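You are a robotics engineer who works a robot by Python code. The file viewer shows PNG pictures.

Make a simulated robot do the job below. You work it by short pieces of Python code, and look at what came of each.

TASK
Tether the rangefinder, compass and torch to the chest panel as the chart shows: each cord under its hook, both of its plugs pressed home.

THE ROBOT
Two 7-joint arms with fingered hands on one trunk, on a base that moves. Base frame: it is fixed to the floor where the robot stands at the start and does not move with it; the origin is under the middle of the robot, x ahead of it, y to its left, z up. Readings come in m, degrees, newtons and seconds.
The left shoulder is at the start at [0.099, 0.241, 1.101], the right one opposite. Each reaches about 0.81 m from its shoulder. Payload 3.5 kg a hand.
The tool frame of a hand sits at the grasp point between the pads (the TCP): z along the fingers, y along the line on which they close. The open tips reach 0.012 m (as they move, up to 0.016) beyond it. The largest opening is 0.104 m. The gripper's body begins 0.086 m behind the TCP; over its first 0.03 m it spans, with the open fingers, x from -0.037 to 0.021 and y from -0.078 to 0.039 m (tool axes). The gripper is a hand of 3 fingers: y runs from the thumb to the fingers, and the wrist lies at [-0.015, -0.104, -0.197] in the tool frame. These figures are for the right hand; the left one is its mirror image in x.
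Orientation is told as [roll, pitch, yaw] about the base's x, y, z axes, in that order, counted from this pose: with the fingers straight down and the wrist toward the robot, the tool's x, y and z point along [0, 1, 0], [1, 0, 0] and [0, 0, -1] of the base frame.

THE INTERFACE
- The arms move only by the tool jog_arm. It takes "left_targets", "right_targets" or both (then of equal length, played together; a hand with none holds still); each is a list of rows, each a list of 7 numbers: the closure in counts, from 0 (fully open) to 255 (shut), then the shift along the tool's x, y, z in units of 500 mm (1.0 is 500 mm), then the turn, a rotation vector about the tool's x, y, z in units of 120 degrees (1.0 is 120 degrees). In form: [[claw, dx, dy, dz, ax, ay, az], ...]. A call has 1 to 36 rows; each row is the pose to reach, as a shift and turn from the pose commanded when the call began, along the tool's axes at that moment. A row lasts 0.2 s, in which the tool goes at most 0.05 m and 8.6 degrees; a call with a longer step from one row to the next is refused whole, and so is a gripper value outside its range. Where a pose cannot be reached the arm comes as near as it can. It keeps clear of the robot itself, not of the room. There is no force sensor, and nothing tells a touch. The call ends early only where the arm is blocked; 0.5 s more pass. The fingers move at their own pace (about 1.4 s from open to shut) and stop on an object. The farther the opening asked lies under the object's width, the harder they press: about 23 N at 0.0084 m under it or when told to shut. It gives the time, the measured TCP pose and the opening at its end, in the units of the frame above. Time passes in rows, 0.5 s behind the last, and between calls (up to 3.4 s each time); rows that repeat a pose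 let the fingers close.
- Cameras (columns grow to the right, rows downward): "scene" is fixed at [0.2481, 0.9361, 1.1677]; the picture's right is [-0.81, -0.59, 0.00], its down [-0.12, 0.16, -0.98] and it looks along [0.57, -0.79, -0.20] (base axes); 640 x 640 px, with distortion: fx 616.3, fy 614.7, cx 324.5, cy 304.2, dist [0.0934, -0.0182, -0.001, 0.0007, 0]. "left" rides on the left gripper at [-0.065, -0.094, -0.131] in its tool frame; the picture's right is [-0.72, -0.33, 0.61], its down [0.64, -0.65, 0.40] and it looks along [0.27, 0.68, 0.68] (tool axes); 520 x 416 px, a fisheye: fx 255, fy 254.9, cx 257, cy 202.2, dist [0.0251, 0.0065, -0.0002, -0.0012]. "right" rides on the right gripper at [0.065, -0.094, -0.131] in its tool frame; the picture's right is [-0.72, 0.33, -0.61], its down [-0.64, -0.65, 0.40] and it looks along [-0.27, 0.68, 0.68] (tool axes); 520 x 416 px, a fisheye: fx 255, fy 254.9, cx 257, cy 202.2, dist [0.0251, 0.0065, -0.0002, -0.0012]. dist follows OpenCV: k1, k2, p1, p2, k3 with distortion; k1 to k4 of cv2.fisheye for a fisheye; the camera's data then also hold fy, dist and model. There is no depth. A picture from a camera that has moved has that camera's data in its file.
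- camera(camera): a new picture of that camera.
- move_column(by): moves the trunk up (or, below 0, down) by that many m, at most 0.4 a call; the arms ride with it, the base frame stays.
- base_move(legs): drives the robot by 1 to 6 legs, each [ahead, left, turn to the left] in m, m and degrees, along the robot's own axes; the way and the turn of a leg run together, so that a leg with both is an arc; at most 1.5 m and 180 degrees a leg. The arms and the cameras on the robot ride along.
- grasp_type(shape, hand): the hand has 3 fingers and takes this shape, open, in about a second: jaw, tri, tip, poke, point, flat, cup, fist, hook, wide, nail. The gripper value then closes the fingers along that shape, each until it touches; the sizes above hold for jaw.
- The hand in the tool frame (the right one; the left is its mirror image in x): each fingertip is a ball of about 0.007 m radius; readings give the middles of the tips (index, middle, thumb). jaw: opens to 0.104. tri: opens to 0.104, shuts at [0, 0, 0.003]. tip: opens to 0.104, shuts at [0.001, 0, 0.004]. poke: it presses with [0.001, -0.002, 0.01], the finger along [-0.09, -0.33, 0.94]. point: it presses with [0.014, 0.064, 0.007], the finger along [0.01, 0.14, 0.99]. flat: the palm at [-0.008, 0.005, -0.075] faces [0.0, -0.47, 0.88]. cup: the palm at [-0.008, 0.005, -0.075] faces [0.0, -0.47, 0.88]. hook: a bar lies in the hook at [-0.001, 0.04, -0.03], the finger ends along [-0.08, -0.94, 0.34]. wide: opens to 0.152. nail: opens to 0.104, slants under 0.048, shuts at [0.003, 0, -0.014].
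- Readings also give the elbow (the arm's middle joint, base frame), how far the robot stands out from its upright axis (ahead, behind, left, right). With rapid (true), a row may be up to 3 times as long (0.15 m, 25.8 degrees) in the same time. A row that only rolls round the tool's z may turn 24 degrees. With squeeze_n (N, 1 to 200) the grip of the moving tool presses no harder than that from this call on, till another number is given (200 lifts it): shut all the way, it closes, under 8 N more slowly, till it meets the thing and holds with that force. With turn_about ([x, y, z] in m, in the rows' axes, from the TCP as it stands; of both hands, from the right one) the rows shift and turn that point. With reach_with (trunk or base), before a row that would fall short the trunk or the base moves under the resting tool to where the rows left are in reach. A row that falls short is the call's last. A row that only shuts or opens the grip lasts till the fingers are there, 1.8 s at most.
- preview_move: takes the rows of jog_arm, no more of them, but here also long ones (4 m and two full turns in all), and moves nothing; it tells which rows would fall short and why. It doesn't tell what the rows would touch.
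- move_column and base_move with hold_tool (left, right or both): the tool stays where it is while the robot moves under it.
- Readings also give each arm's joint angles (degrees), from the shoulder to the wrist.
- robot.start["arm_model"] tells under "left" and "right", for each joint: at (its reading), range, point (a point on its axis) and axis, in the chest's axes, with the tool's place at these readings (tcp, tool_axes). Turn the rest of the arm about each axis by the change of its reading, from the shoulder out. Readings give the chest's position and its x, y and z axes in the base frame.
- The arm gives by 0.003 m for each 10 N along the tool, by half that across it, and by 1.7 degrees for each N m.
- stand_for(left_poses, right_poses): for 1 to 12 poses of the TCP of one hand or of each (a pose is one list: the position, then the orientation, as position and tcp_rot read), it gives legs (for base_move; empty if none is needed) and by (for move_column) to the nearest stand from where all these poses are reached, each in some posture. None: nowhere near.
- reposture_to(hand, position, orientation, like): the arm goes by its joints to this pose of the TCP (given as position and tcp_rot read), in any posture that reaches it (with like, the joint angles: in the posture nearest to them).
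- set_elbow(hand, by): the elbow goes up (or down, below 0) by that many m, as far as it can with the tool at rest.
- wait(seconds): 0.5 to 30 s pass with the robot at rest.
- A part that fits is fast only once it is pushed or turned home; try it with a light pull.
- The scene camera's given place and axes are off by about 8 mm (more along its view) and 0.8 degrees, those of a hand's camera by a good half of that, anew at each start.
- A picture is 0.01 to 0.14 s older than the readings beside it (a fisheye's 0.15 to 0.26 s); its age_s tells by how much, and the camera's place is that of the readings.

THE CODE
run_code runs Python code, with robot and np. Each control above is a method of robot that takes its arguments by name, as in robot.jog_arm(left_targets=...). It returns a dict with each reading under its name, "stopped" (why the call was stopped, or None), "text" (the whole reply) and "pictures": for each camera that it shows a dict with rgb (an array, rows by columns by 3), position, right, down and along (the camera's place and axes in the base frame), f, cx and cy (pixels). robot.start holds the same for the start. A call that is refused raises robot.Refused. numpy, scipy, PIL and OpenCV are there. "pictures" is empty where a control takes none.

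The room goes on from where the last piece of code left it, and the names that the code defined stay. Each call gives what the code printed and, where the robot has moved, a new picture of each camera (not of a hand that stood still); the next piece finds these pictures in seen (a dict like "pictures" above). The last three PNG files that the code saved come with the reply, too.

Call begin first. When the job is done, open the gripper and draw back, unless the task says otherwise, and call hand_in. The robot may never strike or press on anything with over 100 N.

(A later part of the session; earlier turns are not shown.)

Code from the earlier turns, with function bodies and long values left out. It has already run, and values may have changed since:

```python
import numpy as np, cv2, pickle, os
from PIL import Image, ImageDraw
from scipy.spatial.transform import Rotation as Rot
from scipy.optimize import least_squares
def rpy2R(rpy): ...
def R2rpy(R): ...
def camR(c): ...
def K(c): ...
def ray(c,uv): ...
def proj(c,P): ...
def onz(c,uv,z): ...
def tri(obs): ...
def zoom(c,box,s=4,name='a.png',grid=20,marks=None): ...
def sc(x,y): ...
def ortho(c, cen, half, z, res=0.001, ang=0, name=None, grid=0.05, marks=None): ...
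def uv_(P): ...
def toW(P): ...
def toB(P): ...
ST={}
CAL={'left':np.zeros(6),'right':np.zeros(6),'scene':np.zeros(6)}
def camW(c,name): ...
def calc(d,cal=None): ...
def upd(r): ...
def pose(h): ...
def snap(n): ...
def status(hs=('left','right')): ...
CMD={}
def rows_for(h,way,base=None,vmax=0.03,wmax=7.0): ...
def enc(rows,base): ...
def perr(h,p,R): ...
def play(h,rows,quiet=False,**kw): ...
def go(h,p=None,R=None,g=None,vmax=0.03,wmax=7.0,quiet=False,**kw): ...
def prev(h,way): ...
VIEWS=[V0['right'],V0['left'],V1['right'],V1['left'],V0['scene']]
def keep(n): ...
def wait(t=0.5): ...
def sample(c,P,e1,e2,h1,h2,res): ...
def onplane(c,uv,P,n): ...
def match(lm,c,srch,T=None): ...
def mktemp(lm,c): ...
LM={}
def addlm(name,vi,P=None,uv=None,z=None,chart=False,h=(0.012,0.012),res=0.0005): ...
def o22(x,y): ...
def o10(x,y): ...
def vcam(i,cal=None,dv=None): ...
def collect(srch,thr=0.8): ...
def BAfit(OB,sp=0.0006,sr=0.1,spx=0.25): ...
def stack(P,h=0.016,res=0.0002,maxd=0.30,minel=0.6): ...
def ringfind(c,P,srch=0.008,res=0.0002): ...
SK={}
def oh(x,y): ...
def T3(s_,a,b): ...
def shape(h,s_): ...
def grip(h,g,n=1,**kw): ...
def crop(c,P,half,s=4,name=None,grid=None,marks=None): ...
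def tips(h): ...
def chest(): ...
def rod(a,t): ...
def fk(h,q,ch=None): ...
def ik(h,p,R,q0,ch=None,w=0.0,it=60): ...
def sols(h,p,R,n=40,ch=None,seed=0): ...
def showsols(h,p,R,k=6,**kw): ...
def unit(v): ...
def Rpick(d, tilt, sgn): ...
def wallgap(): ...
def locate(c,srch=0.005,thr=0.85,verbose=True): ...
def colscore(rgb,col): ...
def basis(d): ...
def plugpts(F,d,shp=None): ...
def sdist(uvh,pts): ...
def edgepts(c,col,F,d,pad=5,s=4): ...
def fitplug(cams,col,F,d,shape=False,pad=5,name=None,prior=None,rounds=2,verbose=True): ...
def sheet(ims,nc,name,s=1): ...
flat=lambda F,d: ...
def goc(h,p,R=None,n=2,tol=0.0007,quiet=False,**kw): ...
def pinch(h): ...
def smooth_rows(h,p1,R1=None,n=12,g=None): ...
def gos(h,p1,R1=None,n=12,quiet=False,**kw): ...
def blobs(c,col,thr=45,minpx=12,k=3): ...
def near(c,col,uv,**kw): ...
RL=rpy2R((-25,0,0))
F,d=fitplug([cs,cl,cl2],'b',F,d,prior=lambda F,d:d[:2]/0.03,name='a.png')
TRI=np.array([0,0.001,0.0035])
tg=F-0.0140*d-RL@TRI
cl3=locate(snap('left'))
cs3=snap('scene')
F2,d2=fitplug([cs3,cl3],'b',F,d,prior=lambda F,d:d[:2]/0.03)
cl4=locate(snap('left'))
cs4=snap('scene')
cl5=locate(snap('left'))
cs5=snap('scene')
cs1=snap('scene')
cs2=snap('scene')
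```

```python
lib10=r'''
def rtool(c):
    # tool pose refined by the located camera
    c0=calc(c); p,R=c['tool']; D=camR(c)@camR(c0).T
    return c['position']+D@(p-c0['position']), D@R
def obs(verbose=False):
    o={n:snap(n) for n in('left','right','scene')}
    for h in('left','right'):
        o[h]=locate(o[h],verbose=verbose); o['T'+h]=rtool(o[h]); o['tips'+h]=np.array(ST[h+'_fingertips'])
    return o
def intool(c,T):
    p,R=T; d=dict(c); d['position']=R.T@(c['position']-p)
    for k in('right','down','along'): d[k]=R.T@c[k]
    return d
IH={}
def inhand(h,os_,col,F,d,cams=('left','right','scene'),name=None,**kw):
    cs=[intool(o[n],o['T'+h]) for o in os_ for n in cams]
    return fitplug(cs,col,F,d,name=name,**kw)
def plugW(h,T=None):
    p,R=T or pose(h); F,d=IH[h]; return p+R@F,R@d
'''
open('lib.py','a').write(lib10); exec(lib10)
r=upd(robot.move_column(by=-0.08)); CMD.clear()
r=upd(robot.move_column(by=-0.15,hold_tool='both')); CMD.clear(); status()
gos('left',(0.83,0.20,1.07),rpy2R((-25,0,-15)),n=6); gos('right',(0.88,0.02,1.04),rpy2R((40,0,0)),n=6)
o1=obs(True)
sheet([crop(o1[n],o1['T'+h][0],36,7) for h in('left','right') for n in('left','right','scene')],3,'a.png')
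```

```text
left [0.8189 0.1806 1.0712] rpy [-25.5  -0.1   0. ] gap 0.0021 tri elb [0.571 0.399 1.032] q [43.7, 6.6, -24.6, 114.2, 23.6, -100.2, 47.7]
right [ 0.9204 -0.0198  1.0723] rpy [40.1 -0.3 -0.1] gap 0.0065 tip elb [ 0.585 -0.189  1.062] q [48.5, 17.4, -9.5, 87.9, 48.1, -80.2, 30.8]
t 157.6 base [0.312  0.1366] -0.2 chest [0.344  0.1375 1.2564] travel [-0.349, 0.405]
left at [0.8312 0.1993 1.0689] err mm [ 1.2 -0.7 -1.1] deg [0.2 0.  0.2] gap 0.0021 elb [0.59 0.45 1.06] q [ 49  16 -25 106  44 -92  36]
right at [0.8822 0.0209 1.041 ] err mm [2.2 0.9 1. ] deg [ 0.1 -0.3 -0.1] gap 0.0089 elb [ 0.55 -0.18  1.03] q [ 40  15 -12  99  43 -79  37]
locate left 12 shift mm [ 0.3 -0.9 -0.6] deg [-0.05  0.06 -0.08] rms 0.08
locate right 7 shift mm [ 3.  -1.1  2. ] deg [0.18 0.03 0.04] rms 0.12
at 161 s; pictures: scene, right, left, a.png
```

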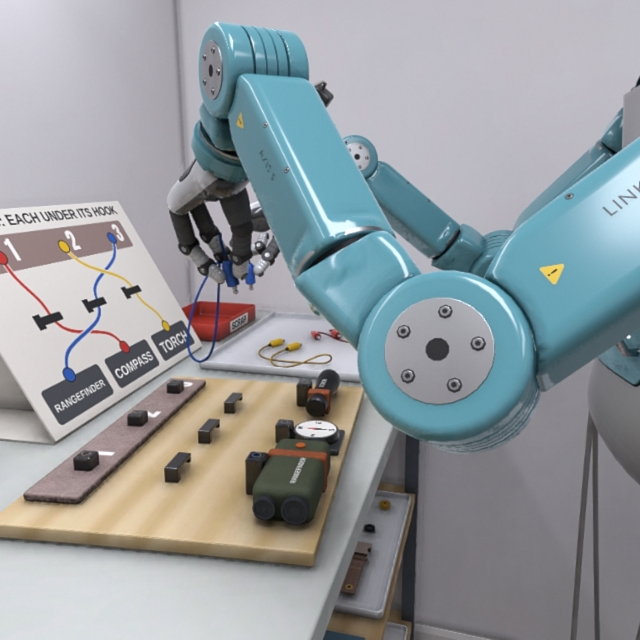

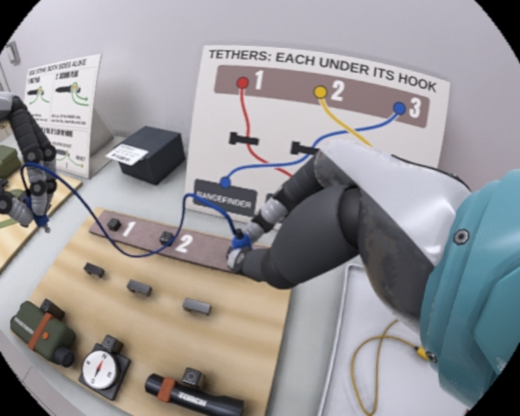

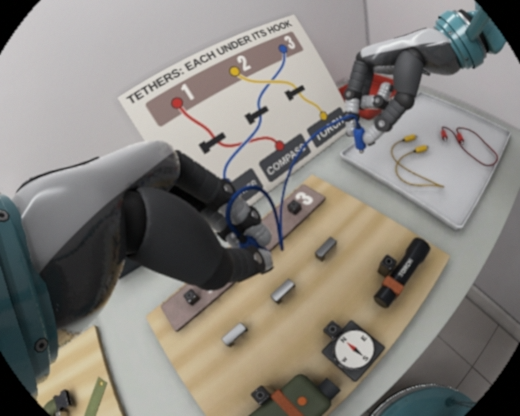

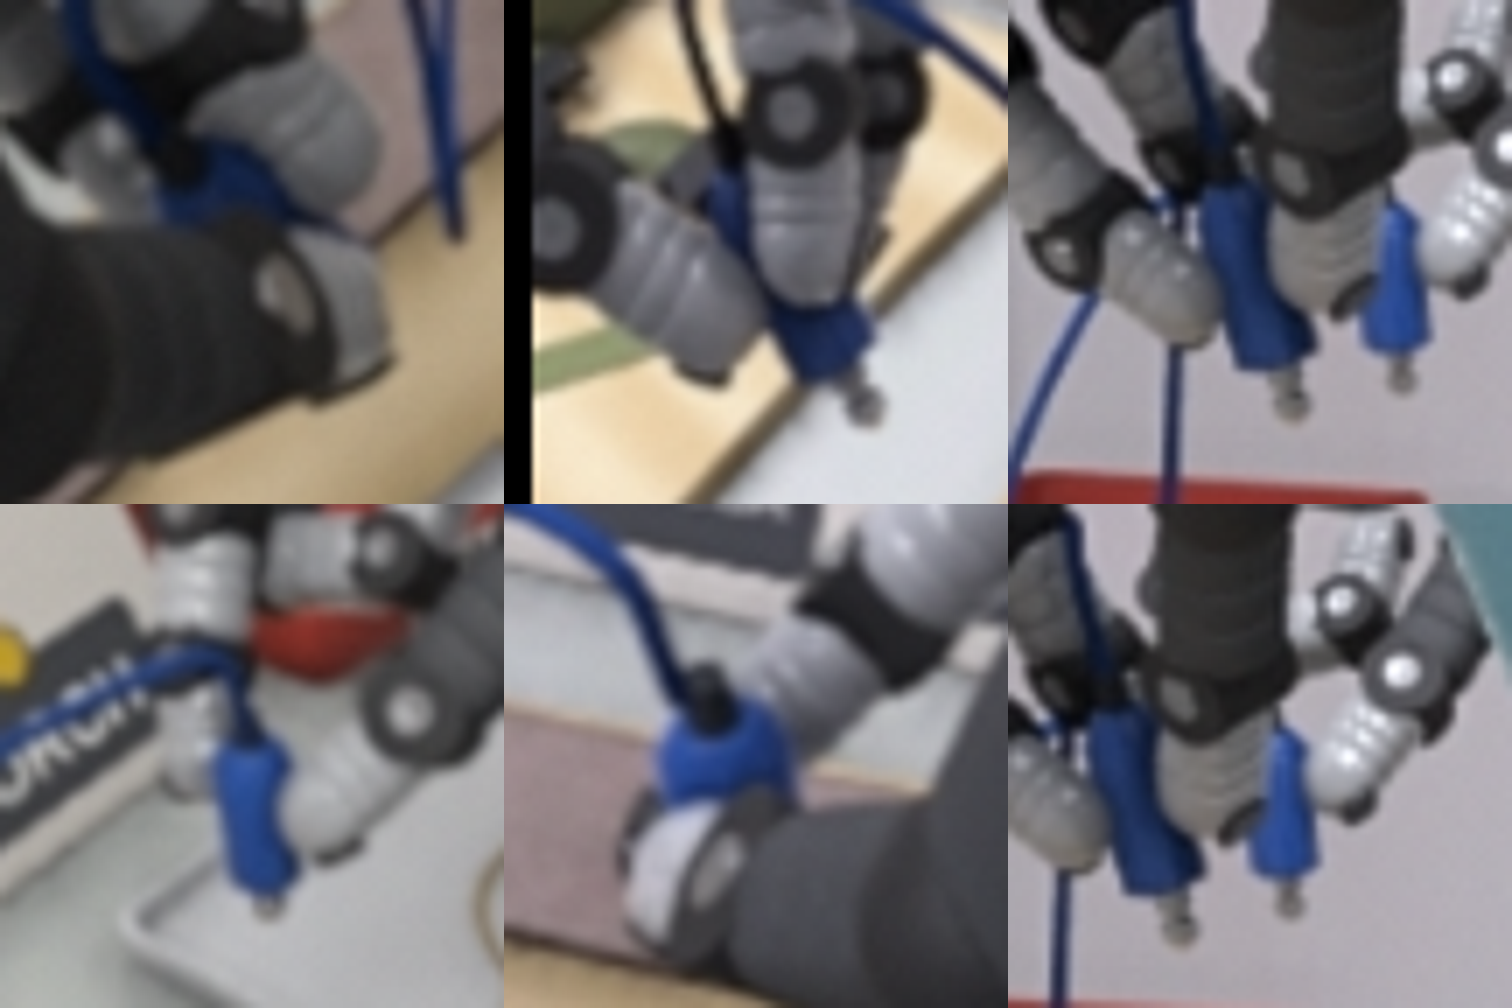

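```python
print(o1['tipsleft']*1000,o1['tipsright']*1000)
def uncrop(c,P,half,s,xy):
    u=proj(c,P); return np.array([int(u[0]-half)+xy[0]/s-.5,int(u[1]-half)+xy[1]/s-.5])
def U(o,h,n,xy,half=36,s=7): return (o[n],uncrop(o[n],o['T'+h][0],half,s,xy))
bl,e1=tri([U(o1,'left','right',(863-504,402)),U(o1,'left','scene',(1290-1008,400))])
rl,e2=tri([U(o1,'left','left',(182,160)),U(o1,'left','right',(727-504,155)),U(o1,'left','scene',(1222-1008,168))])
print(bl,e1,rl,e2,np.linalg.norm(bl-rl),unit(bl-rl))
br,e1=tri([U(o1,'right','left',(268,903-504)),U(o1,'right','scene',(1290-1008,900-504))])
rr,e2=tri([U(o1,'right','right',(711-504,700-504)),U(o1,'right','left',(243,728-504))])
print(br,e1,rr,e2,np.linalg.norm(br-rr),unit(br-rr))
for h,b,r_,nm in(('left',bl,rl,'a.png'),('right',br,rr,'b.png')):
    p,R=o1['T'+h]; d=unit(b-r_); F=b-0.0082*d
    print(h,R.T@(F-p),R.T@d)
    IH[h]=inhand(h,[o1],'b',R.T@(F-p),R.T@d,name=nm,pad=3); print(R@IH[h][1])
    F,d=IH[h]; t=o1['tips'+h]-F; al=-(t@d); print('along',al*1000,'radial',np.linalg.norm(t+al[:,None]*d,axis=1)*1000)
```

```text
[[-9.3  7.3  4.1]
 [ 8.9 10.1  5.6]
 [-0.9 -8.2  3.4]] [[  1.   11.8   3.8]
 [ -8.5  -1.8 -57.5]
 [ -0.5 -12.5   2.6]]
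[0.8306 0.192  1.0449] [ 0. -0.  0.  0.] [0.8365 0.1992 1.0809] [-0.3 -0.1  0.2 -0.4  0.8  0.4] 0.03720822224756746 [-0.1583 -0.1929 -0.9684]
[0.8817 0.0201 1.0161] [ 0.4  0.2 -0.5 -0.2] [0.8847 0.0245 1.0529] [-0.  0. -0. -0.] 0.0372288976566628 [-0.08   -0.1179 -0.9898]
left [0.0025 0.002  0.0157] [ 0.2017 -0.1011  0.9742]
plug b F [0.0015 0.0031 0.0167] d [ 0.115 -0.028  0.993] mid [0.     0.0034 0.0043] n 3 med [3.8  0.97 0.52] 
[-0.1094 -0.2955 -0.9491]
along [13.9146 10.4135 13.2155] radial [10.0143 10.9673 11.6803]
right [-0.0115 -0.0033  0.0153] [-0.7283 -0.0877  0.6797]
plug b F [-0.0127 -0.0033  0.0152] d [-0.748 -0.083  0.659] mid [-0.0034 -0.0023  0.007 ] n 3 med [0.39 1.   0.52] 
[-0.0751 -0.146  -0.9864]
along [19.024  51.1914 16.6816] radial [13.5771 51.8013 10.7085]
at 161 s; pictures: a.png, b.png
```

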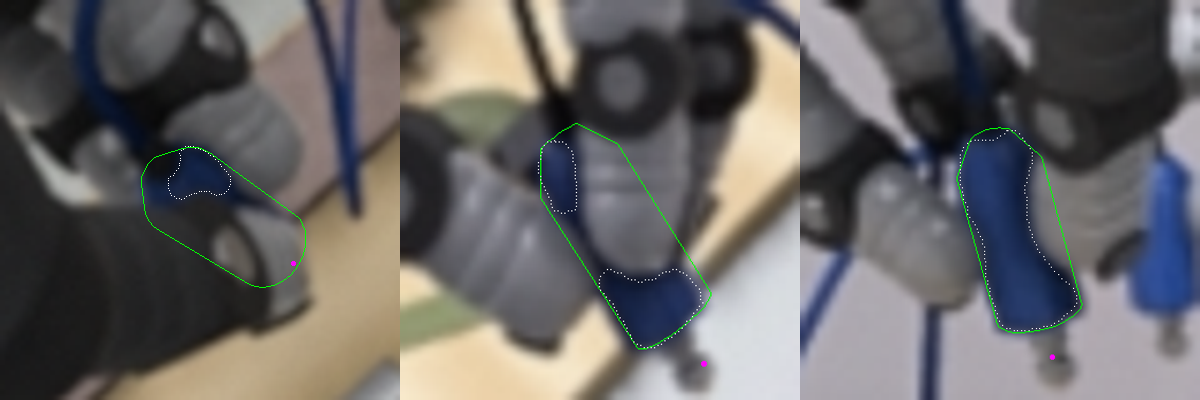

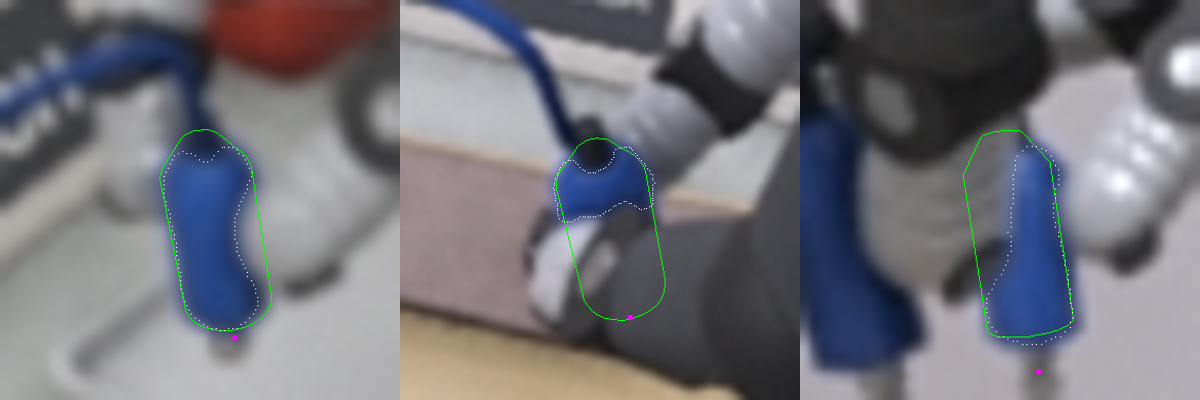

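```python
for h,b,r_ in(('left',bl,rl),('right',br,rr)):
    p,R=o1['T'+h]; d=unit(b-r_); IH[h]=(R.T@(b-0.0082*d-p),R.T@d)
lib11=r'''
BALL=0.0082
def align(a,b):
    v=np.cross(a,b); s=np.linalg.norm(v); return np.eye(3) if s<1e-9 else Rot.from_rotvec(v/s*np.arctan2(s,a@b)).as_matrix()
def Rup(h,Rn): return align(Rn@IH[h][1],np.array([0,0,-1.]))@Rn
def tcp_for(h,Fw,R): return np.array(Fw)-R@IH[h][0]
def uncrop(c,P,half,s,xy):
    u=proj(c,P); return np.array([int(u[0]-half)+xy[0]/s-.5,int(u[1]-half)+xy[1]/s-.5])
def ringpts(S,r=0.004,n=8): 
    t=np.arange(n)*2*np.pi/n; return list(S+np.c_[r*np.cos(t),r*np.sin(t),0*t])
def look(o,h,S,name='a.png',mm=0.028,cams=('left','right','scene'),size=520,extra=[]):
    F,d=plugW(h,o['T'+h]); ims=[]; o['crops']={}
    for n in cams:
        c=o[n]; P=(S+F)/2+[0,0,0.008]; half=int(max(12,mm*c['f']/np.linalg.norm(P-c['position']))); u=proj(c,P); x0,y0=int(u[0]-half),int(u[1]-half)
        im=Image.fromarray(c['rgb']).crop((x0,y0,x0+2*half,y0+2*half)).resize((size,size),Image.BICUBIC); s=size/(2*half)
        im=Image.fromarray(((np.array(im)/255.)**0.8*255).astype(np.uint8)); dr=ImageDraw.Draw(im)
        for Q,col in[(F+BALL*d,(255,0,255)),(F-0.029*d,(255,0,255)),(F,(255,255,0)),(S,(0,255,0))]+[(e,(0,255,255)) for e in extra]:
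            t=(proj(c,Q)-[x0,y0]+.5)*s; dr.ellipse([t[0]-2,t[1]-2,t[0]+2,t[1]+2],fill=col)
        ims.append(im); o['crops'][n]=(x0,y0,s,len(ims)-1,size)
    if name: sheet(ims,len(ims),name)
    return ims
def pk(o,n,xy):
    x0,y0,s,k,size=o['crops'][n]; return (o[n],np.array([x0+(xy[0]%size)/s-.5,y0+(xy[1]%size)/s-.5]))
'''
open('lib.py','a').write(lib11); exec(lib11)
RA=Rup('right',rpy2R((45,0,5))); print(R2rpy(RA))
S3=SK['s3']
pA=tcp_for('right',S3+[0,0,0.022],RA); print(pA)
showsols('right',pA,RA,3)
gos('right',pA+[0,0,0.07],RA,n=8)
gos('left',(0.81,0.19,1.03),rpy2R((-25,0,-10)),n=6)
gos('right',pA,RA,n=8); goc('right',pA,RA)
o2=obs(True); _=look(o2,'right',S3)
```

```text
[46.9768 -5.0323  4.9131]
[0.9737 0.0721 0.9321]
right [0.974 0.072 0.932] [47. -5.  5.] 39
  mg 45 [ 68  22 -76  50 115 -23   3] elb [ 0.62 -0.19  1.12] wr [ 0.87 -0.09  1.05]
  mg 45 [ 67  22 -75  50 113 -24   3] elb [ 0.62 -0.19  1.12] wr [ 0.87 -0.09  1.05]
  mg 45 [ 66  22 -74  50 112 -24   4] elb [ 0.62 -0.19  1.12] wr [ 0.87 -0.09  1.05]
right at [0.9766 0.0725 1.0058] err mm [3.  0.4 3.7] deg [-0.1 -0.1 -0.1] gap 0.0076 elb [ 0.61 -0.15  1.07] q [ 54  11 -23  61  60 -54  17]
left at [0.8091 0.1904 1.0288] err mm [-0.9  0.4 -1.2] deg [ 0.2 -0.  -0.1] gap 0.0021 elb [0.56 0.45 1.03] q [ 41  16 -28 112  36 -89  42]
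right at [0.9746 0.0716 0.9343] err mm [ 1.  -0.6  2.2] deg [-0.1 -0.1 -0. ] gap 0.0076 elb [ 0.6  -0.14  1.06] q [ 51   8 -22  50  65 -47   3]
right at [0.975  0.0707 0.9328] err mm [ 1.3 -1.5  0.7] deg [-0.1 -0.1 -0. ] gap 0.006 elb [ 0.6  -0.14  1.06] q [ 51   8 -22  50  66 -47   3]
locate left 11 shift mm [-1.4 -0.9 -0.1] deg [0.01 0.1  0.05] rms 0.06
locate right 9 shift mm [0.7 2.2 1.4] deg [ 0.13 -0.07 -0.09] rms 0.09
at 168 s; pictures: scene, right, left, a.png
```

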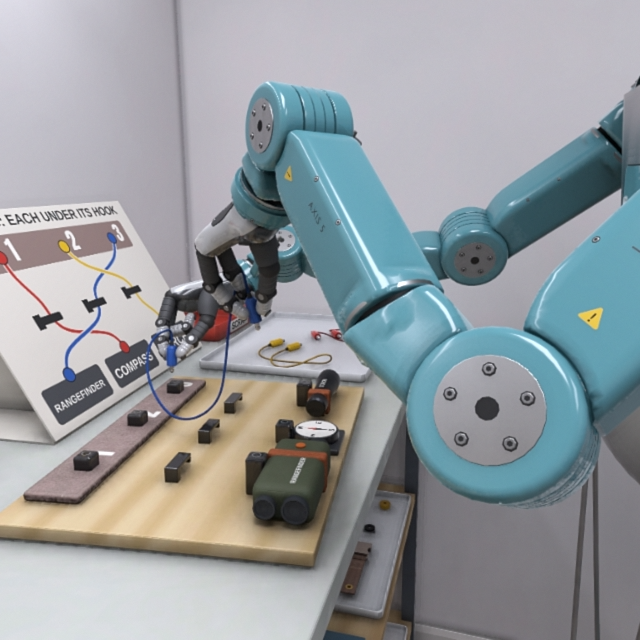

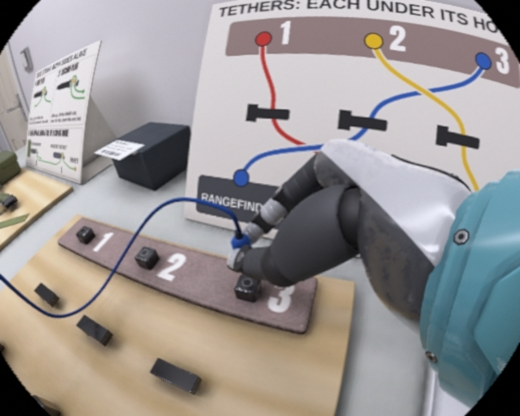

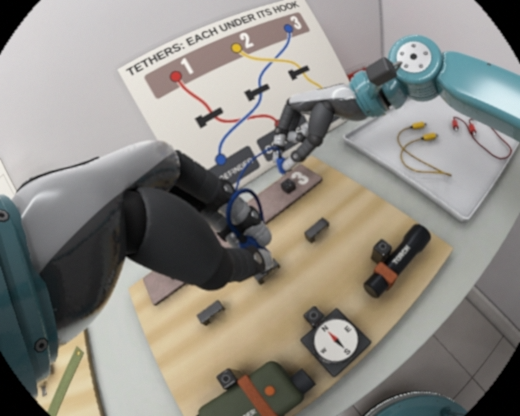

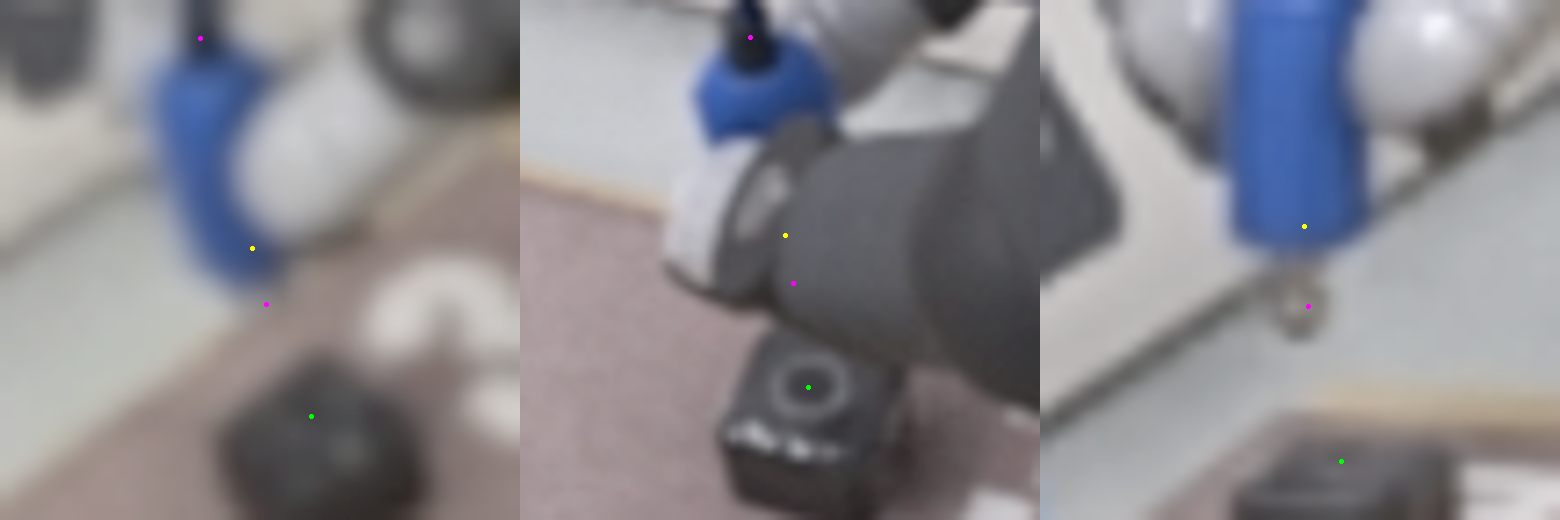

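```python
lib12=r'''
FREE=['s1','s2','s3','sR','sC','sT']
def locate(c,srch=0.006,thr=0.85,verbose=True):
    d=c; cal=CAL[c['name']]; x=np.zeros(6)
    for rd in range(2):
        ob=[]
        for k,lm in LM.items():
            m=match(lm,d,srch if rd==0 else 0.003)
            if m is not None and m[1]>thr: ob.append((lm['P'],m[0],0.15+2*(1-m[1])))
        if rd==1:
            for k in FREE:
                v=d['position']-SK[k]; ds=np.linalg.norm(v)
                if ds<0.28 and v[2]/ds>0.55:
                    m=ringfind(d,SK[k],0.002)
                    if m is not None and m[1]>0.6: ob.append((SK[k],m[0],0.3))
        if not ob:
            if verbose: print('no landmarks')
            return c
        Pp=np.array([o[0] for o in ob]); U=np.array([o[1] for o in ob]); W=np.array([o[2] for o in ob])[:,None]
        f=lambda x: np.r_[((proj(calc(c,cal+x),Pp)-U)/W).ravel(),x/np.r_[[0.0013]*3,[np.radians(0.15)]*3]]
        r=least_squares(f,x,loss='soft_l1',f_scale=1.5,x_scale=0.001); x=r.x; d=calc(c,cal+x)
    d['nlm']=len(ob)
    if verbose: print('locate',c['name'],len(ob),'shift mm',np.round((d['position']-calc(c)['position'])*1000,1),'deg',np.round(np.degrees(x[3:]),2),'rms',np.round(r.fun[:-6].std(),2))
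    return d
def fitIH(h,os_,col,balls=[],boots=[],name=None,cams=('left','right','scene'),w=3.0,init=None,pad=3):
    B=[(intool(c,o['T'+h]),uv) for o,(c,uv) in balls]; T=[(intool(c,o['T'+h]),uv) for o,(c,uv) in boots]
    pr=lambda F,d: np.concatenate([w*(proj(c,F+BALL*d)-uv) for c,uv in B]+[w*0.6*(proj(c,F-0.029*d)-uv) for c,uv in T]+[[0]])
    IH[h]=inhand(h,os_,col,*(init or IH[h]),cams=cams,name=name,pad=pad,prior=pr); print('pick res',np.round(pr(*IH[h])/w,1))
def nudge(h,dp,R=None,n=3,**kw):
    p,R0_=CMD.get(h,pose(h)); return gos(h,p+np.array(dp),R,n=n,quiet=True,**kw)
def where(h,S):
    c=locate(snap(h),verbose=False); T=rtool(c); F,d=plugW(h,T); print('ball-S mm',np.round((F+BALL*d-S)*1000,1),'F-S',np.round((F-S)*1000,1),'d',np.round(d,3),'lm',c.get('nlm'),'read',np.round((plugW(h)[0]-S)*1000,1),'gap',ST[h+'_finger_gap']); return F,d,c
'''
open('lib.py','a').write(lib12); exec(lib12)
src='''
def ringfind(c,P,srch=0.008,res=0.0002):
    pass
'''
for o in(o1,o2):
    for h in('left','right'):
        o[h]=locate(calc(o[h])); o['T'+h]=rtool(o[h])
fitIH('right',[o2],'b',balls=[(o2,pk(o2,'scene',(1298,308)))],boots=[(o2,pk(o2,'right',(750,42))),(o2,pk(o2,'left',(203,40)))],name='a.png')
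print(plugW('right',o2['Tright'])[0]-S3,plugW('right',o2['Tright'])[1])
```

```text
locate left 12 shift mm [ 0.3 -1.  -0.6] deg [-0.05  0.03 -0.07] rms 0.43
locate right 12 shift mm [ 3.3 -1.2  2.2] deg [0.13 0.01 0.04] rms 0.28
locate left 11 shift mm [-1.6 -1.  -0.3] deg [0.03 0.06 0.06] rms 0.27
locate right 12 shift mm [0.7 2.5 1.4] deg [ 0.11 -0.03 -0.07] rms 0.54
plug b F [-0.0122 -0.0022  0.0151] d [-0.743 -0.046  0.668] mid [-0.0029 -0.0016  0.0068] n 3 med [0.8  1.04 0.27] 
pick res [-0.1 -0.1  0.1 -0.1 -0.1  0.   0. ]
[0.0035 0.0006 0.024 ] [ 0.0471 -0.016  -0.9988]
at 168 s; pictures: a.png
```

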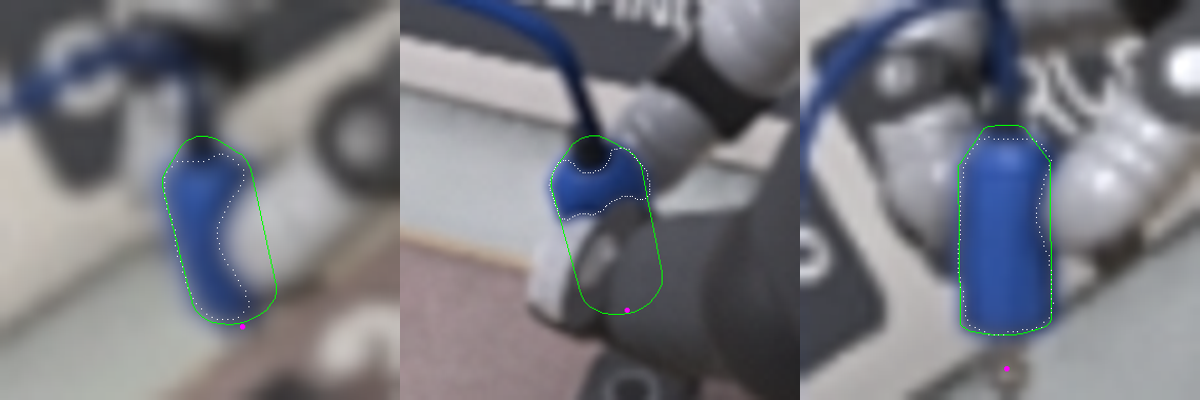

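```python
def servo(h,S,hgt,n=4,tol=0.0005,bias=(0,0,0),R=None):
    for i in range(n+1):
        F,d,c=where(h,S); e=S+[0,0,hgt]+np.array(bias)-(F+BALL*d)
        if (np.linalg.norm(e[:2])<tol and abs(e[2])<0.001) or i==n: break
        nudge(h,e*(1.0 if np.linalg.norm(e)>0.002 else 0.8),n=2 if np.linalg.norm(e)<0.004 else 4)
    return e
RA=Rup('right',CMD['right'][1]); gos('right',None,RA,n=2)
servo('right',S3,0.006,bias=(0,-0.0005,0))
o3=obs(); _=look(o3,'right',S3)
```

```text
right at [0.9746 0.0713 0.932 ] err mm [ 1.  -0.9 -0.1] deg [ 0.2  0.1 -0. ] gap 0.006 elb [ 0.6  -0.13  1.07] q [ 52   7 -21  47  66 -48   3]
ball-S mm [ 0.6 -1.6 14.3] F-S [ 0.6 -1.7 22.5] d [-0.001  0.004 -1.   ] lm 11 read [ 1.3 -1.  21.7] gap 0.006
ball-S mm [0.6 3.3 6. ] F-S [ 0.6  3.2 14.2] d [-0.     0.004 -1.   ] lm 10 read [ 0.7  2.8 12.1] gap 0.006
ball-S mm [-2.1 -2.7  5. ] F-S [-2.1 -2.7 13.2] d [-0.001  0.004 -1.   ] lm 10 read [-1.7 -2.9 12.7] gap 0.006
ball-S mm [ 1.3 -0.7  6.9] F-S [ 1.3 -0.7 15.1] d [-0.002  0.003 -1.   ] lm 10 read [ 2.2 -0.2 13.9] gap 0.006
ball-S mm [ 0.7 -0.8  7.2] F-S [ 0.7 -0.9 15.4] d [-0.     0.002 -1.   ] lm 10 read [ 0.5 -1.6 14.5] gap 0.006
at 172 s; pictures: scene, right, a.png
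```

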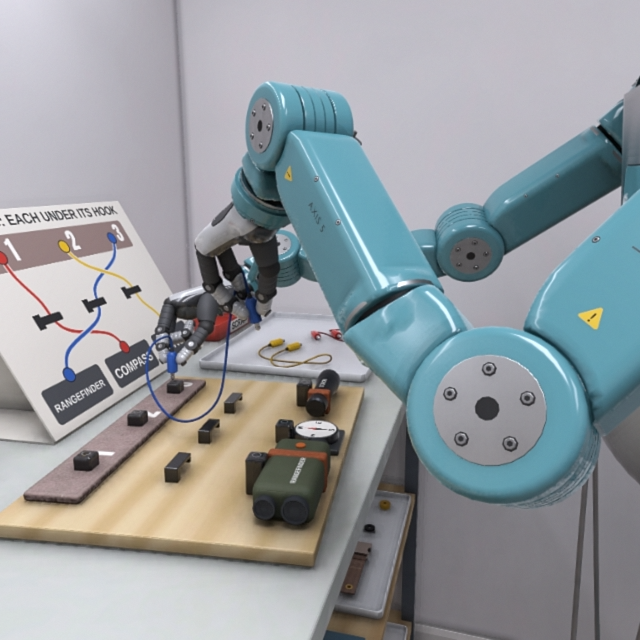

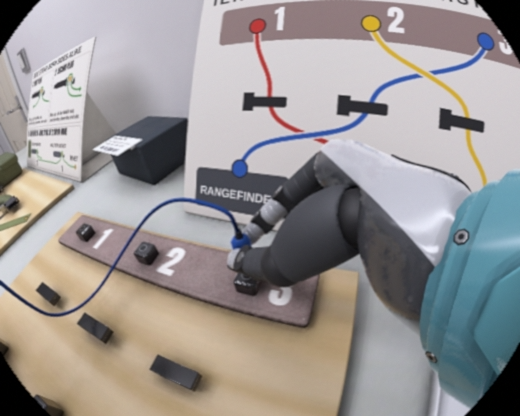

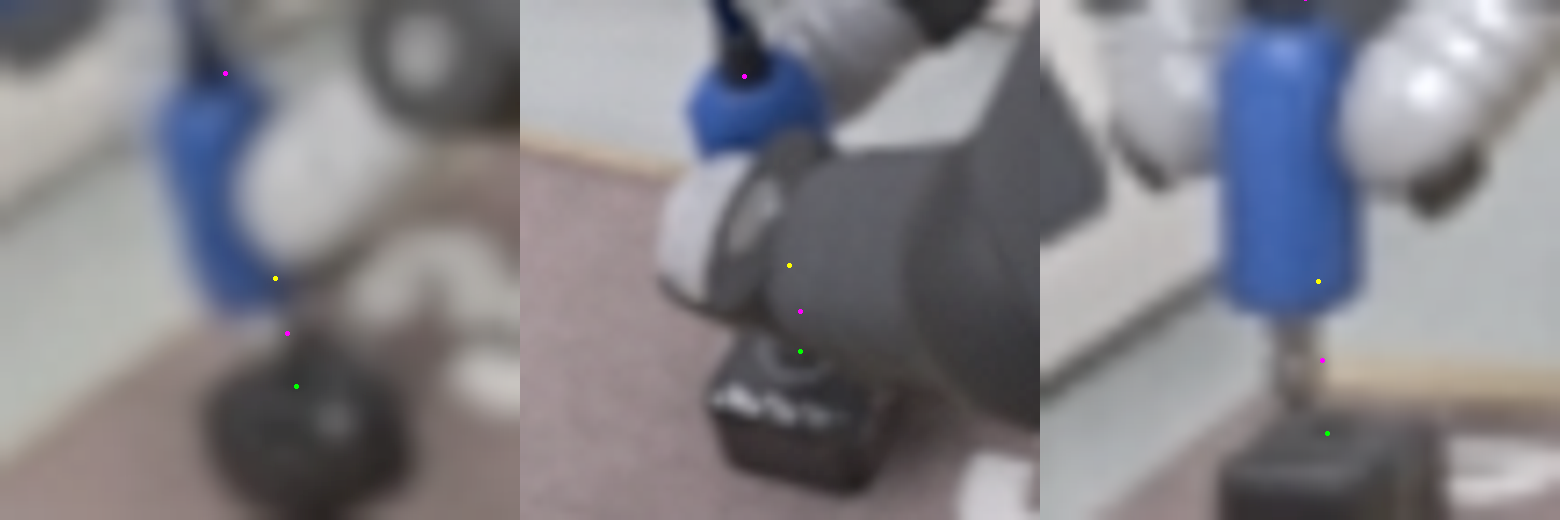

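```python
for i in range(4):
    where('right',S3); cs=snap('scene'); print('  t',ST['time'],near(cs,'b',(172,362),k=5),toW(ST['chest position'])); wait(0.5)
o3=obs(True); _=look(o3,'right',S3)
```

```text
ball-S mm [ 0.7 -0.8  7.2] F-S [ 0.7 -0.9 15.4] d [-0.     0.002 -1.   ] lm 10 read [ 0.5 -1.6 14.5] gap 0.006
  t 171.9 [171.2727 361.702 ] [0.3443 0.137  1.2556]
ball-S mm [ 0.3 -1.   6.6] F-S [ 0.3 -1.  14.8] d [-0.001  0.002 -1.   ] lm 10 read [ 0.5 -1.7 14.5] gap 0.0062
  t 172.4 [171.4545 361.8535] [0.3443 0.137  1.2556]
ball-S mm [ 0.2 -0.9  6.7] F-S [ 0.2 -0.9 14.9] d [-0.001  0.002 -1.   ] lm 10 read [ 0.4 -1.6 14.5] gap 0.0079
  t 173.2 [171.4554 361.5347] [0.3443 0.137  1.2556]
ball-S mm [ 0.2 -0.8  6.6] F-S [ 0.2 -0.9 14.8] d [-0.001  0.002 -1.   ] lm 10 read [ 0.4 -1.6 14.5] gap 0.0078
  t 173.7 [171.4554 361.5347] [0.3443 0.137  1.2556]
locate left 11 shift mm [-1.7 -1.  -0.4] deg [0.04 0.04 0.07] rms 0.29
locate right 10 shift mm [-0.3  0.6  0.3] deg [ 0.03 -0.04 -0.07] rms 0.32
at 174 s; pictures: scene, a.png
```

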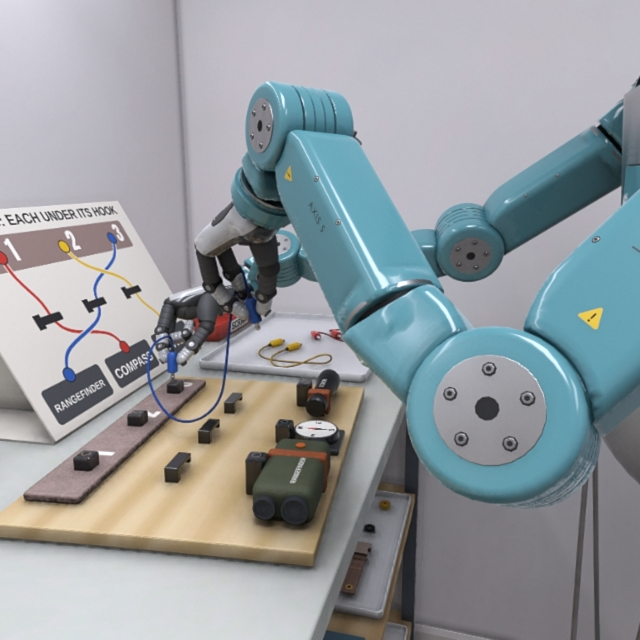

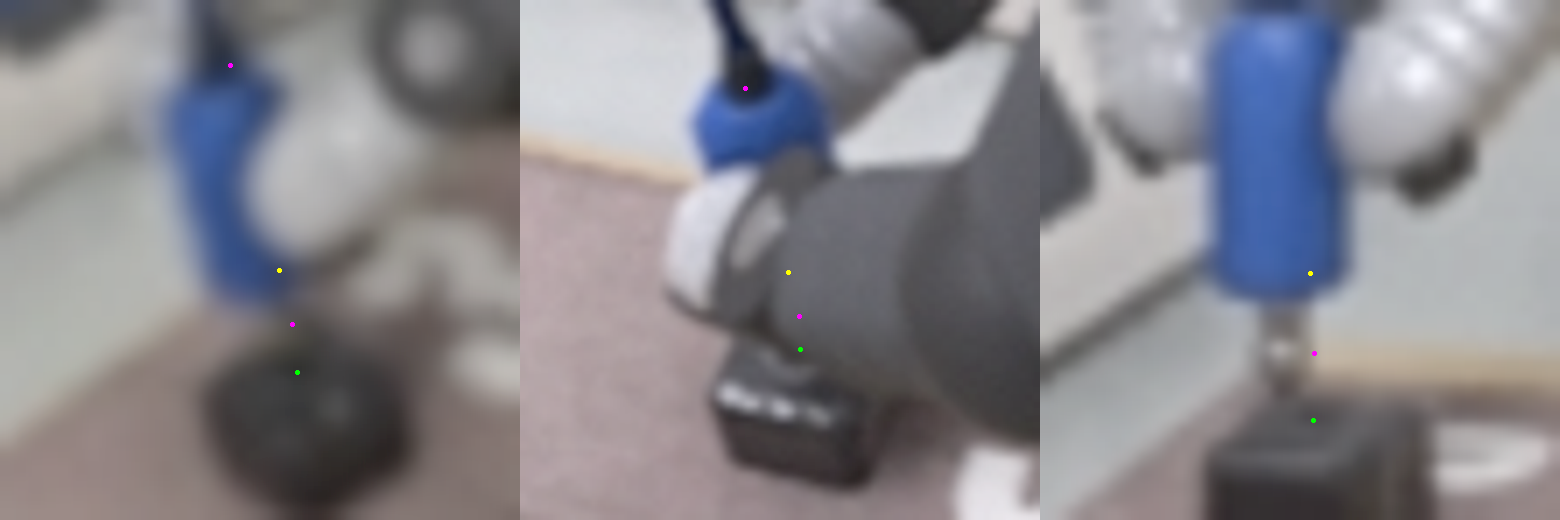

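```python
for o in(o1,o2,o3): print(np.round(o['tipsright']*1000,1).tolist(),np.round(o['tipsleft']*1000,1).tolist())
sheet([zoom(o['right'],(215,215,285,285),7,None,10) for o in(o1,o2,o3)]+[zoom(o['left'],(215,215,285,285),7,None,10) for o in(o1,o2,o3)],3,'a.png')
```

```text
[[1.0, 11.8, 3.8], [-8.5, -1.8, -57.5], [-0.5, -12.5, 2.6]] [[-9.3, 7.3, 4.1], [8.9, 10.1, 5.6], [-0.9, -8.2, 3.4]]
[[1.0, 11.0, 4.3], [-8.5, -2.8, -57.6], [0.9, -11.8, 2.8]] [[-9.3, 7.3, 4.1], [8.9, 10.1, 5.6], [-0.9, -8.2, 3.4]]
[[1.0, 11.0, 4.3], [-8.5, -2.8, -57.6], [-0.7, -11.6, 2.8]] [[-9.3, 7.3, 4.1], [8.9, 10.1, 5.6], [-0.9, -8.2, 3.4]]
at 174 s; pictures: a.png
```

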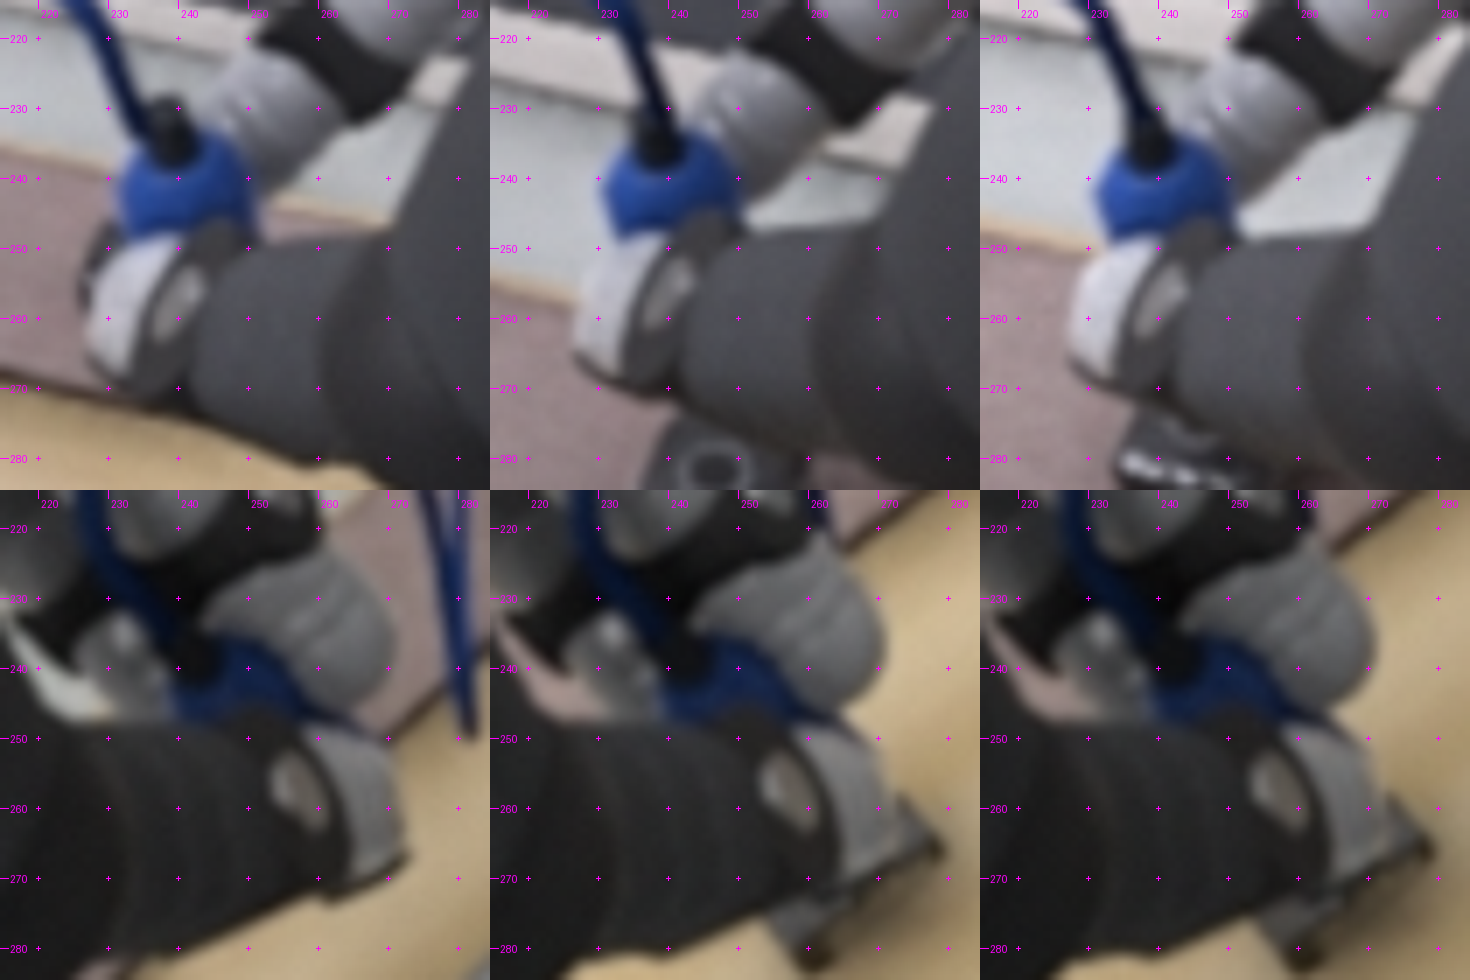

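```python
MOUNT={}
for h in('left','right'):
    cs=[c for c in VIEWS if c['name']==h and 'tool' in c]
    Pm=np.array([c['tool'][1].T@(c['raw'][0]-c['tool'][0]) for c in cs]); Rm=Rot.from_matrix([c['tool'][1].T@c['raw'][1] for c in cs])
    print(h,len(cs),Pm.mean(0),Pm.std(0),np.degrees((Rm*Rm.mean().inv()).as_rotvec().std(0)))
    MOUNT[h]=(np.array([0.065 if h=='right' else -0.065,-0.094,-0.131]),Rm.mean().as_matrix())
for o in(o1,o2,o3):
    c=o['right']; print(c['tool'][1].T@(c['raw'][0]-c['tool'][0]))
lib13=r'''
def rtool(c):
    h=c['name']; cal=CAL[h]; Rraw=camR(c)@Rot.from_rotvec(cal[3:6]).as_matrix().T; praw=c['position']-Rraw@cal[:3]
    R=Rraw@MOUNT[h][1].T; return praw-R@MOUNT[h][0],R
'''
open('lib.py','a').write(lib13); exec(lib13)
for o in(o1,o2,o3):
    for h in('left','right'): o['T'+h]=rtool(o[h])
fitIH('right',[o2,o3],'b',balls=[(o2,pk(o2,'scene',(1298,308))),(o3,pk(o3,'scene',(1284,364))),(o1,U(o1,'right','left',(268,903-504))),(o1,U(o1,'right','scene',(1290-1008,900-504)))],boots=[(o2,pk(o2,'right',(750,42))),(o2,pk(o2,'left',(203,40)))],name='a.png')
print(plugW('right',o3['Tright'])[0]-S3,plugW('right',o3['Tright'])[1])
```

```text
left 12 [-0.0657 -0.094  -0.1314] [0.0008 0.0008 0.0009] [0.0588 0.076  0.0725]
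right 19 [ 0.065  -0.0946 -0.131 ] [0.0008 0.0008 0.0007] [0.075  0.0606 0.0809]
[ 0.0651 -0.0961 -0.1315]
[ 0.0643 -0.0958 -0.1307]
[ 0.0648 -0.0934 -0.1298]
plug b F [-0.0111 -0.0015  0.0154] d [-0.727 -0.103  0.678] mid [-0.002  -0.0002  0.007 ] n 6 med [0.82 1.07 0.45 0.96 1.35 0.54] 
pick res [ 0.8  0.3  1.  -0.2 -0.9 -0.8 -1.8  0.6  0.4 -0.2 -0.2  0.   0. ]
[0.0015 0.0007 0.0145] [-0.0604  0.0157 -0.9981]
at 174 s; pictures: a.png
```

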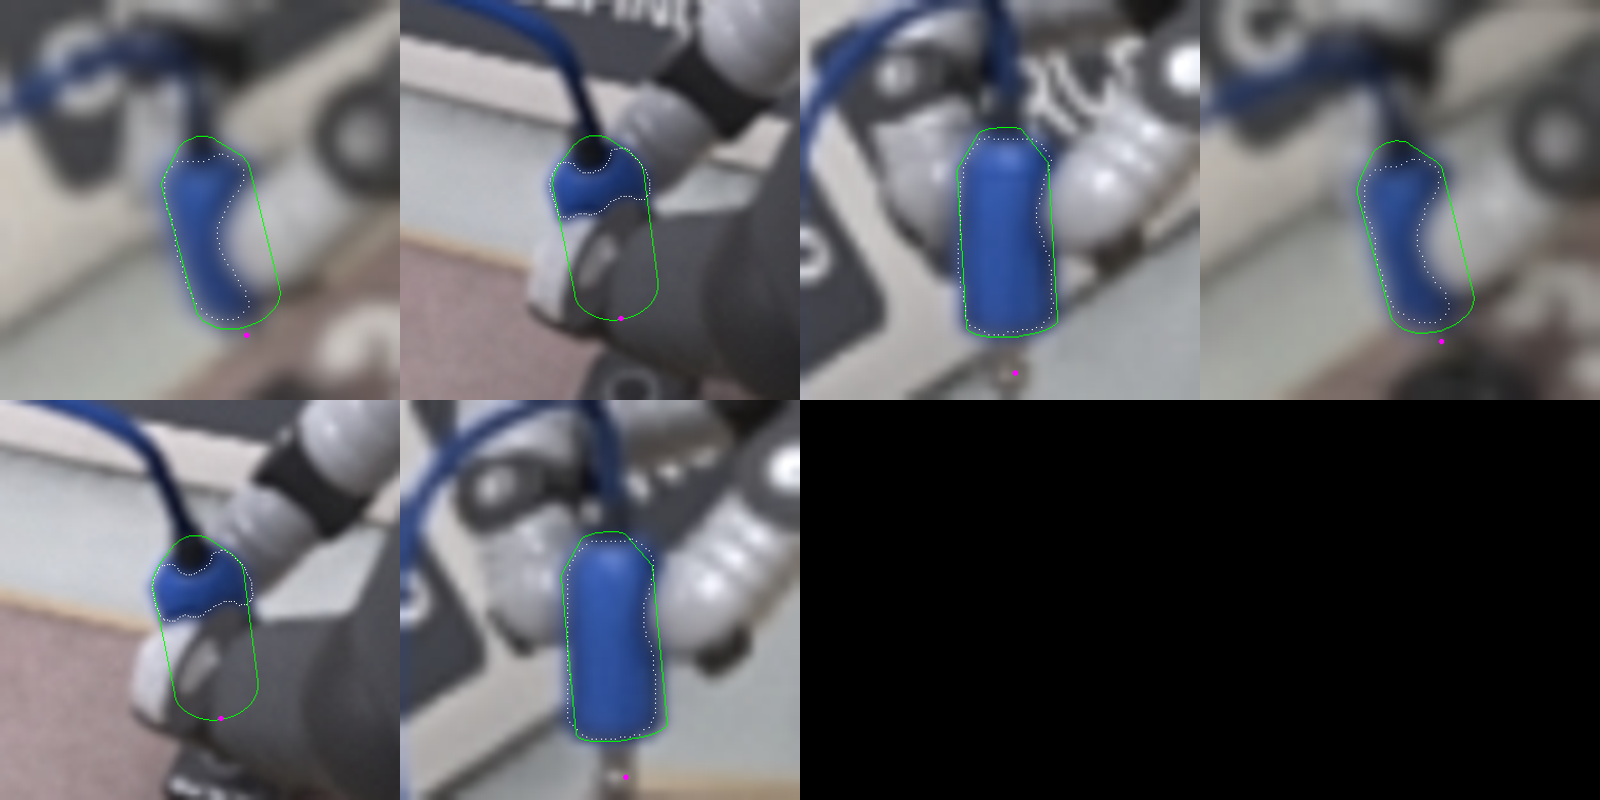

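```python
fitIH('right',[o2,o3],'b',balls=[(o2,pk(o2,'scene',(1298,308))),(o3,pk(o3,'scene',(1284,364)))],boots=[(o2,pk(o2,'right',(750,42))),(o2,pk(o2,'left',(203,40)))])
servo('right',S3,0.005,n=3)
o4=obs(); _=look(o4,'right',S3)
```

```text
plug b F [-0.0114 -0.0003  0.015 ] d [-0.744 -0.04   0.668] mid [-0.0021  0.0002  0.0067] n 6 med [0.81 0.92 0.31 0.76 1.21 0.36] 
pick res [-0.2 -0.  -0.  -0.5  0.2  0.  -0.1  0.1  0. ]
ball-S mm [2.8 0.4 6.4] F-S [ 2.8  0.4 14.6] d [ 0.005  0.002 -1.   ] lm 10 read [ 2.3 -1.  15.2] gap 0.0078
ball-S mm [2.  0.1 6.1] F-S [ 1.9  0.1 14.3] d [ 0.006  0.002 -1.   ] lm 10 read [ 0.5 -0.6 12.6] gap 0.0078
ball-S mm [-1.9  0.2  3.9] F-S [-2.   0.1 12.1] d [ 0.005  0.003 -1.   ] lm 10 read [-1.4 -1.7 11.1] gap 0.0078
ball-S mm [-0.9 -0.3  4.3] F-S [-0.9 -0.3 12.5] d [ 0.005  0.003 -1.   ] lm 10 read [ 1.4 -0.5 11.4] gap 0.0078
at 176 s; pictures: scene, a.png
```

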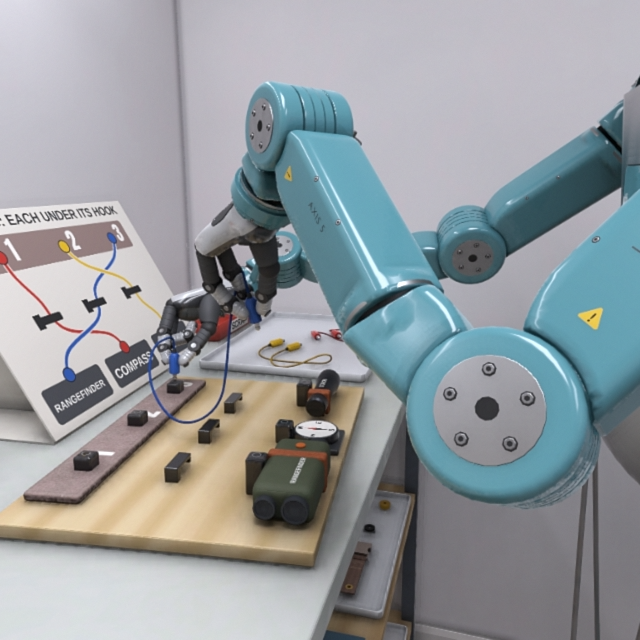

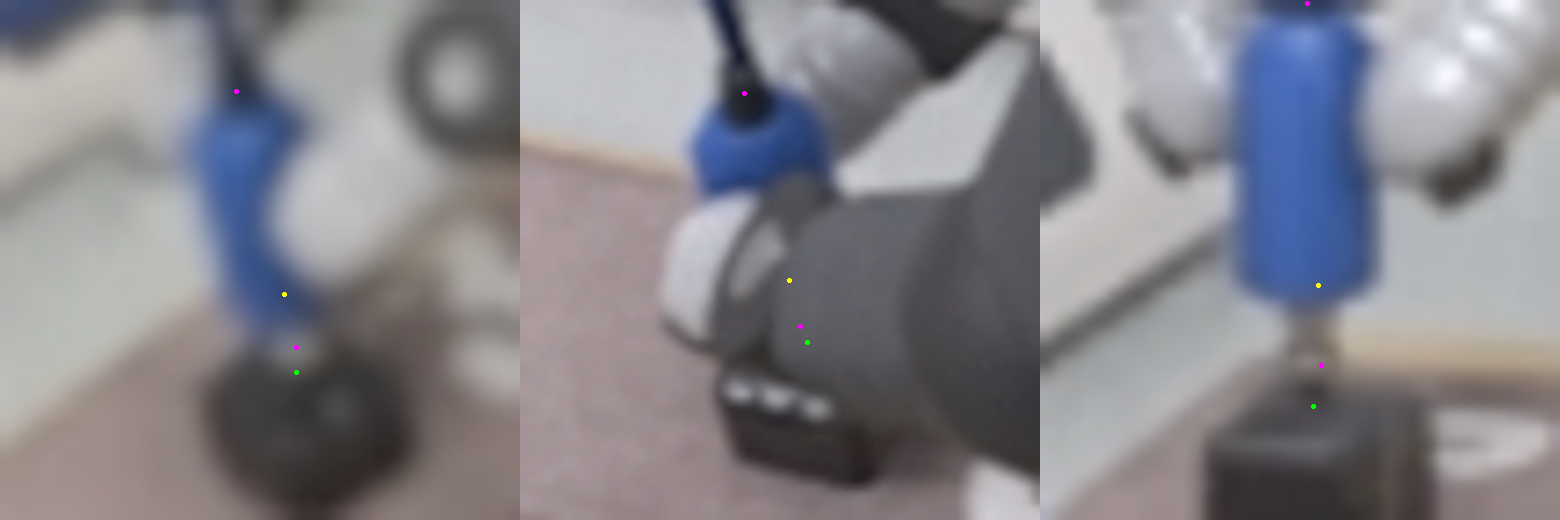

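```python
ims=[]
for i in range(3):
    nudge('right',(0,0,-0.0025),n=2); o=obs(); F,d=plugW('right',o['Tright']); print(np.round((F-S3)*1000,1),np.round(o['tipsright']*1000,1).tolist()); ims+=look(o,'right',S3,None,size=420)
sheet(ims,3,'a.png')
```

```text
[ 0.9  0.3 10.6] [[0.6, 8.9, 4.1], [-8.5, -2.8, -57.6], [-0.4, -9.2, 1.6]]
[ 0.6 -1.4  9. ] [[1.2, 10.0, 4.2], [-8.8, -3.2, -58.4], [1.0, -10.3, 1.4]]
[ 0.5 -1.3  7.1] [[1.2, 10.0, 4.2], [-8.8, -3.2, -58.4], [1.0, -10.3, 1.4]]
at 180 s; pictures: scene, right, a.png
```

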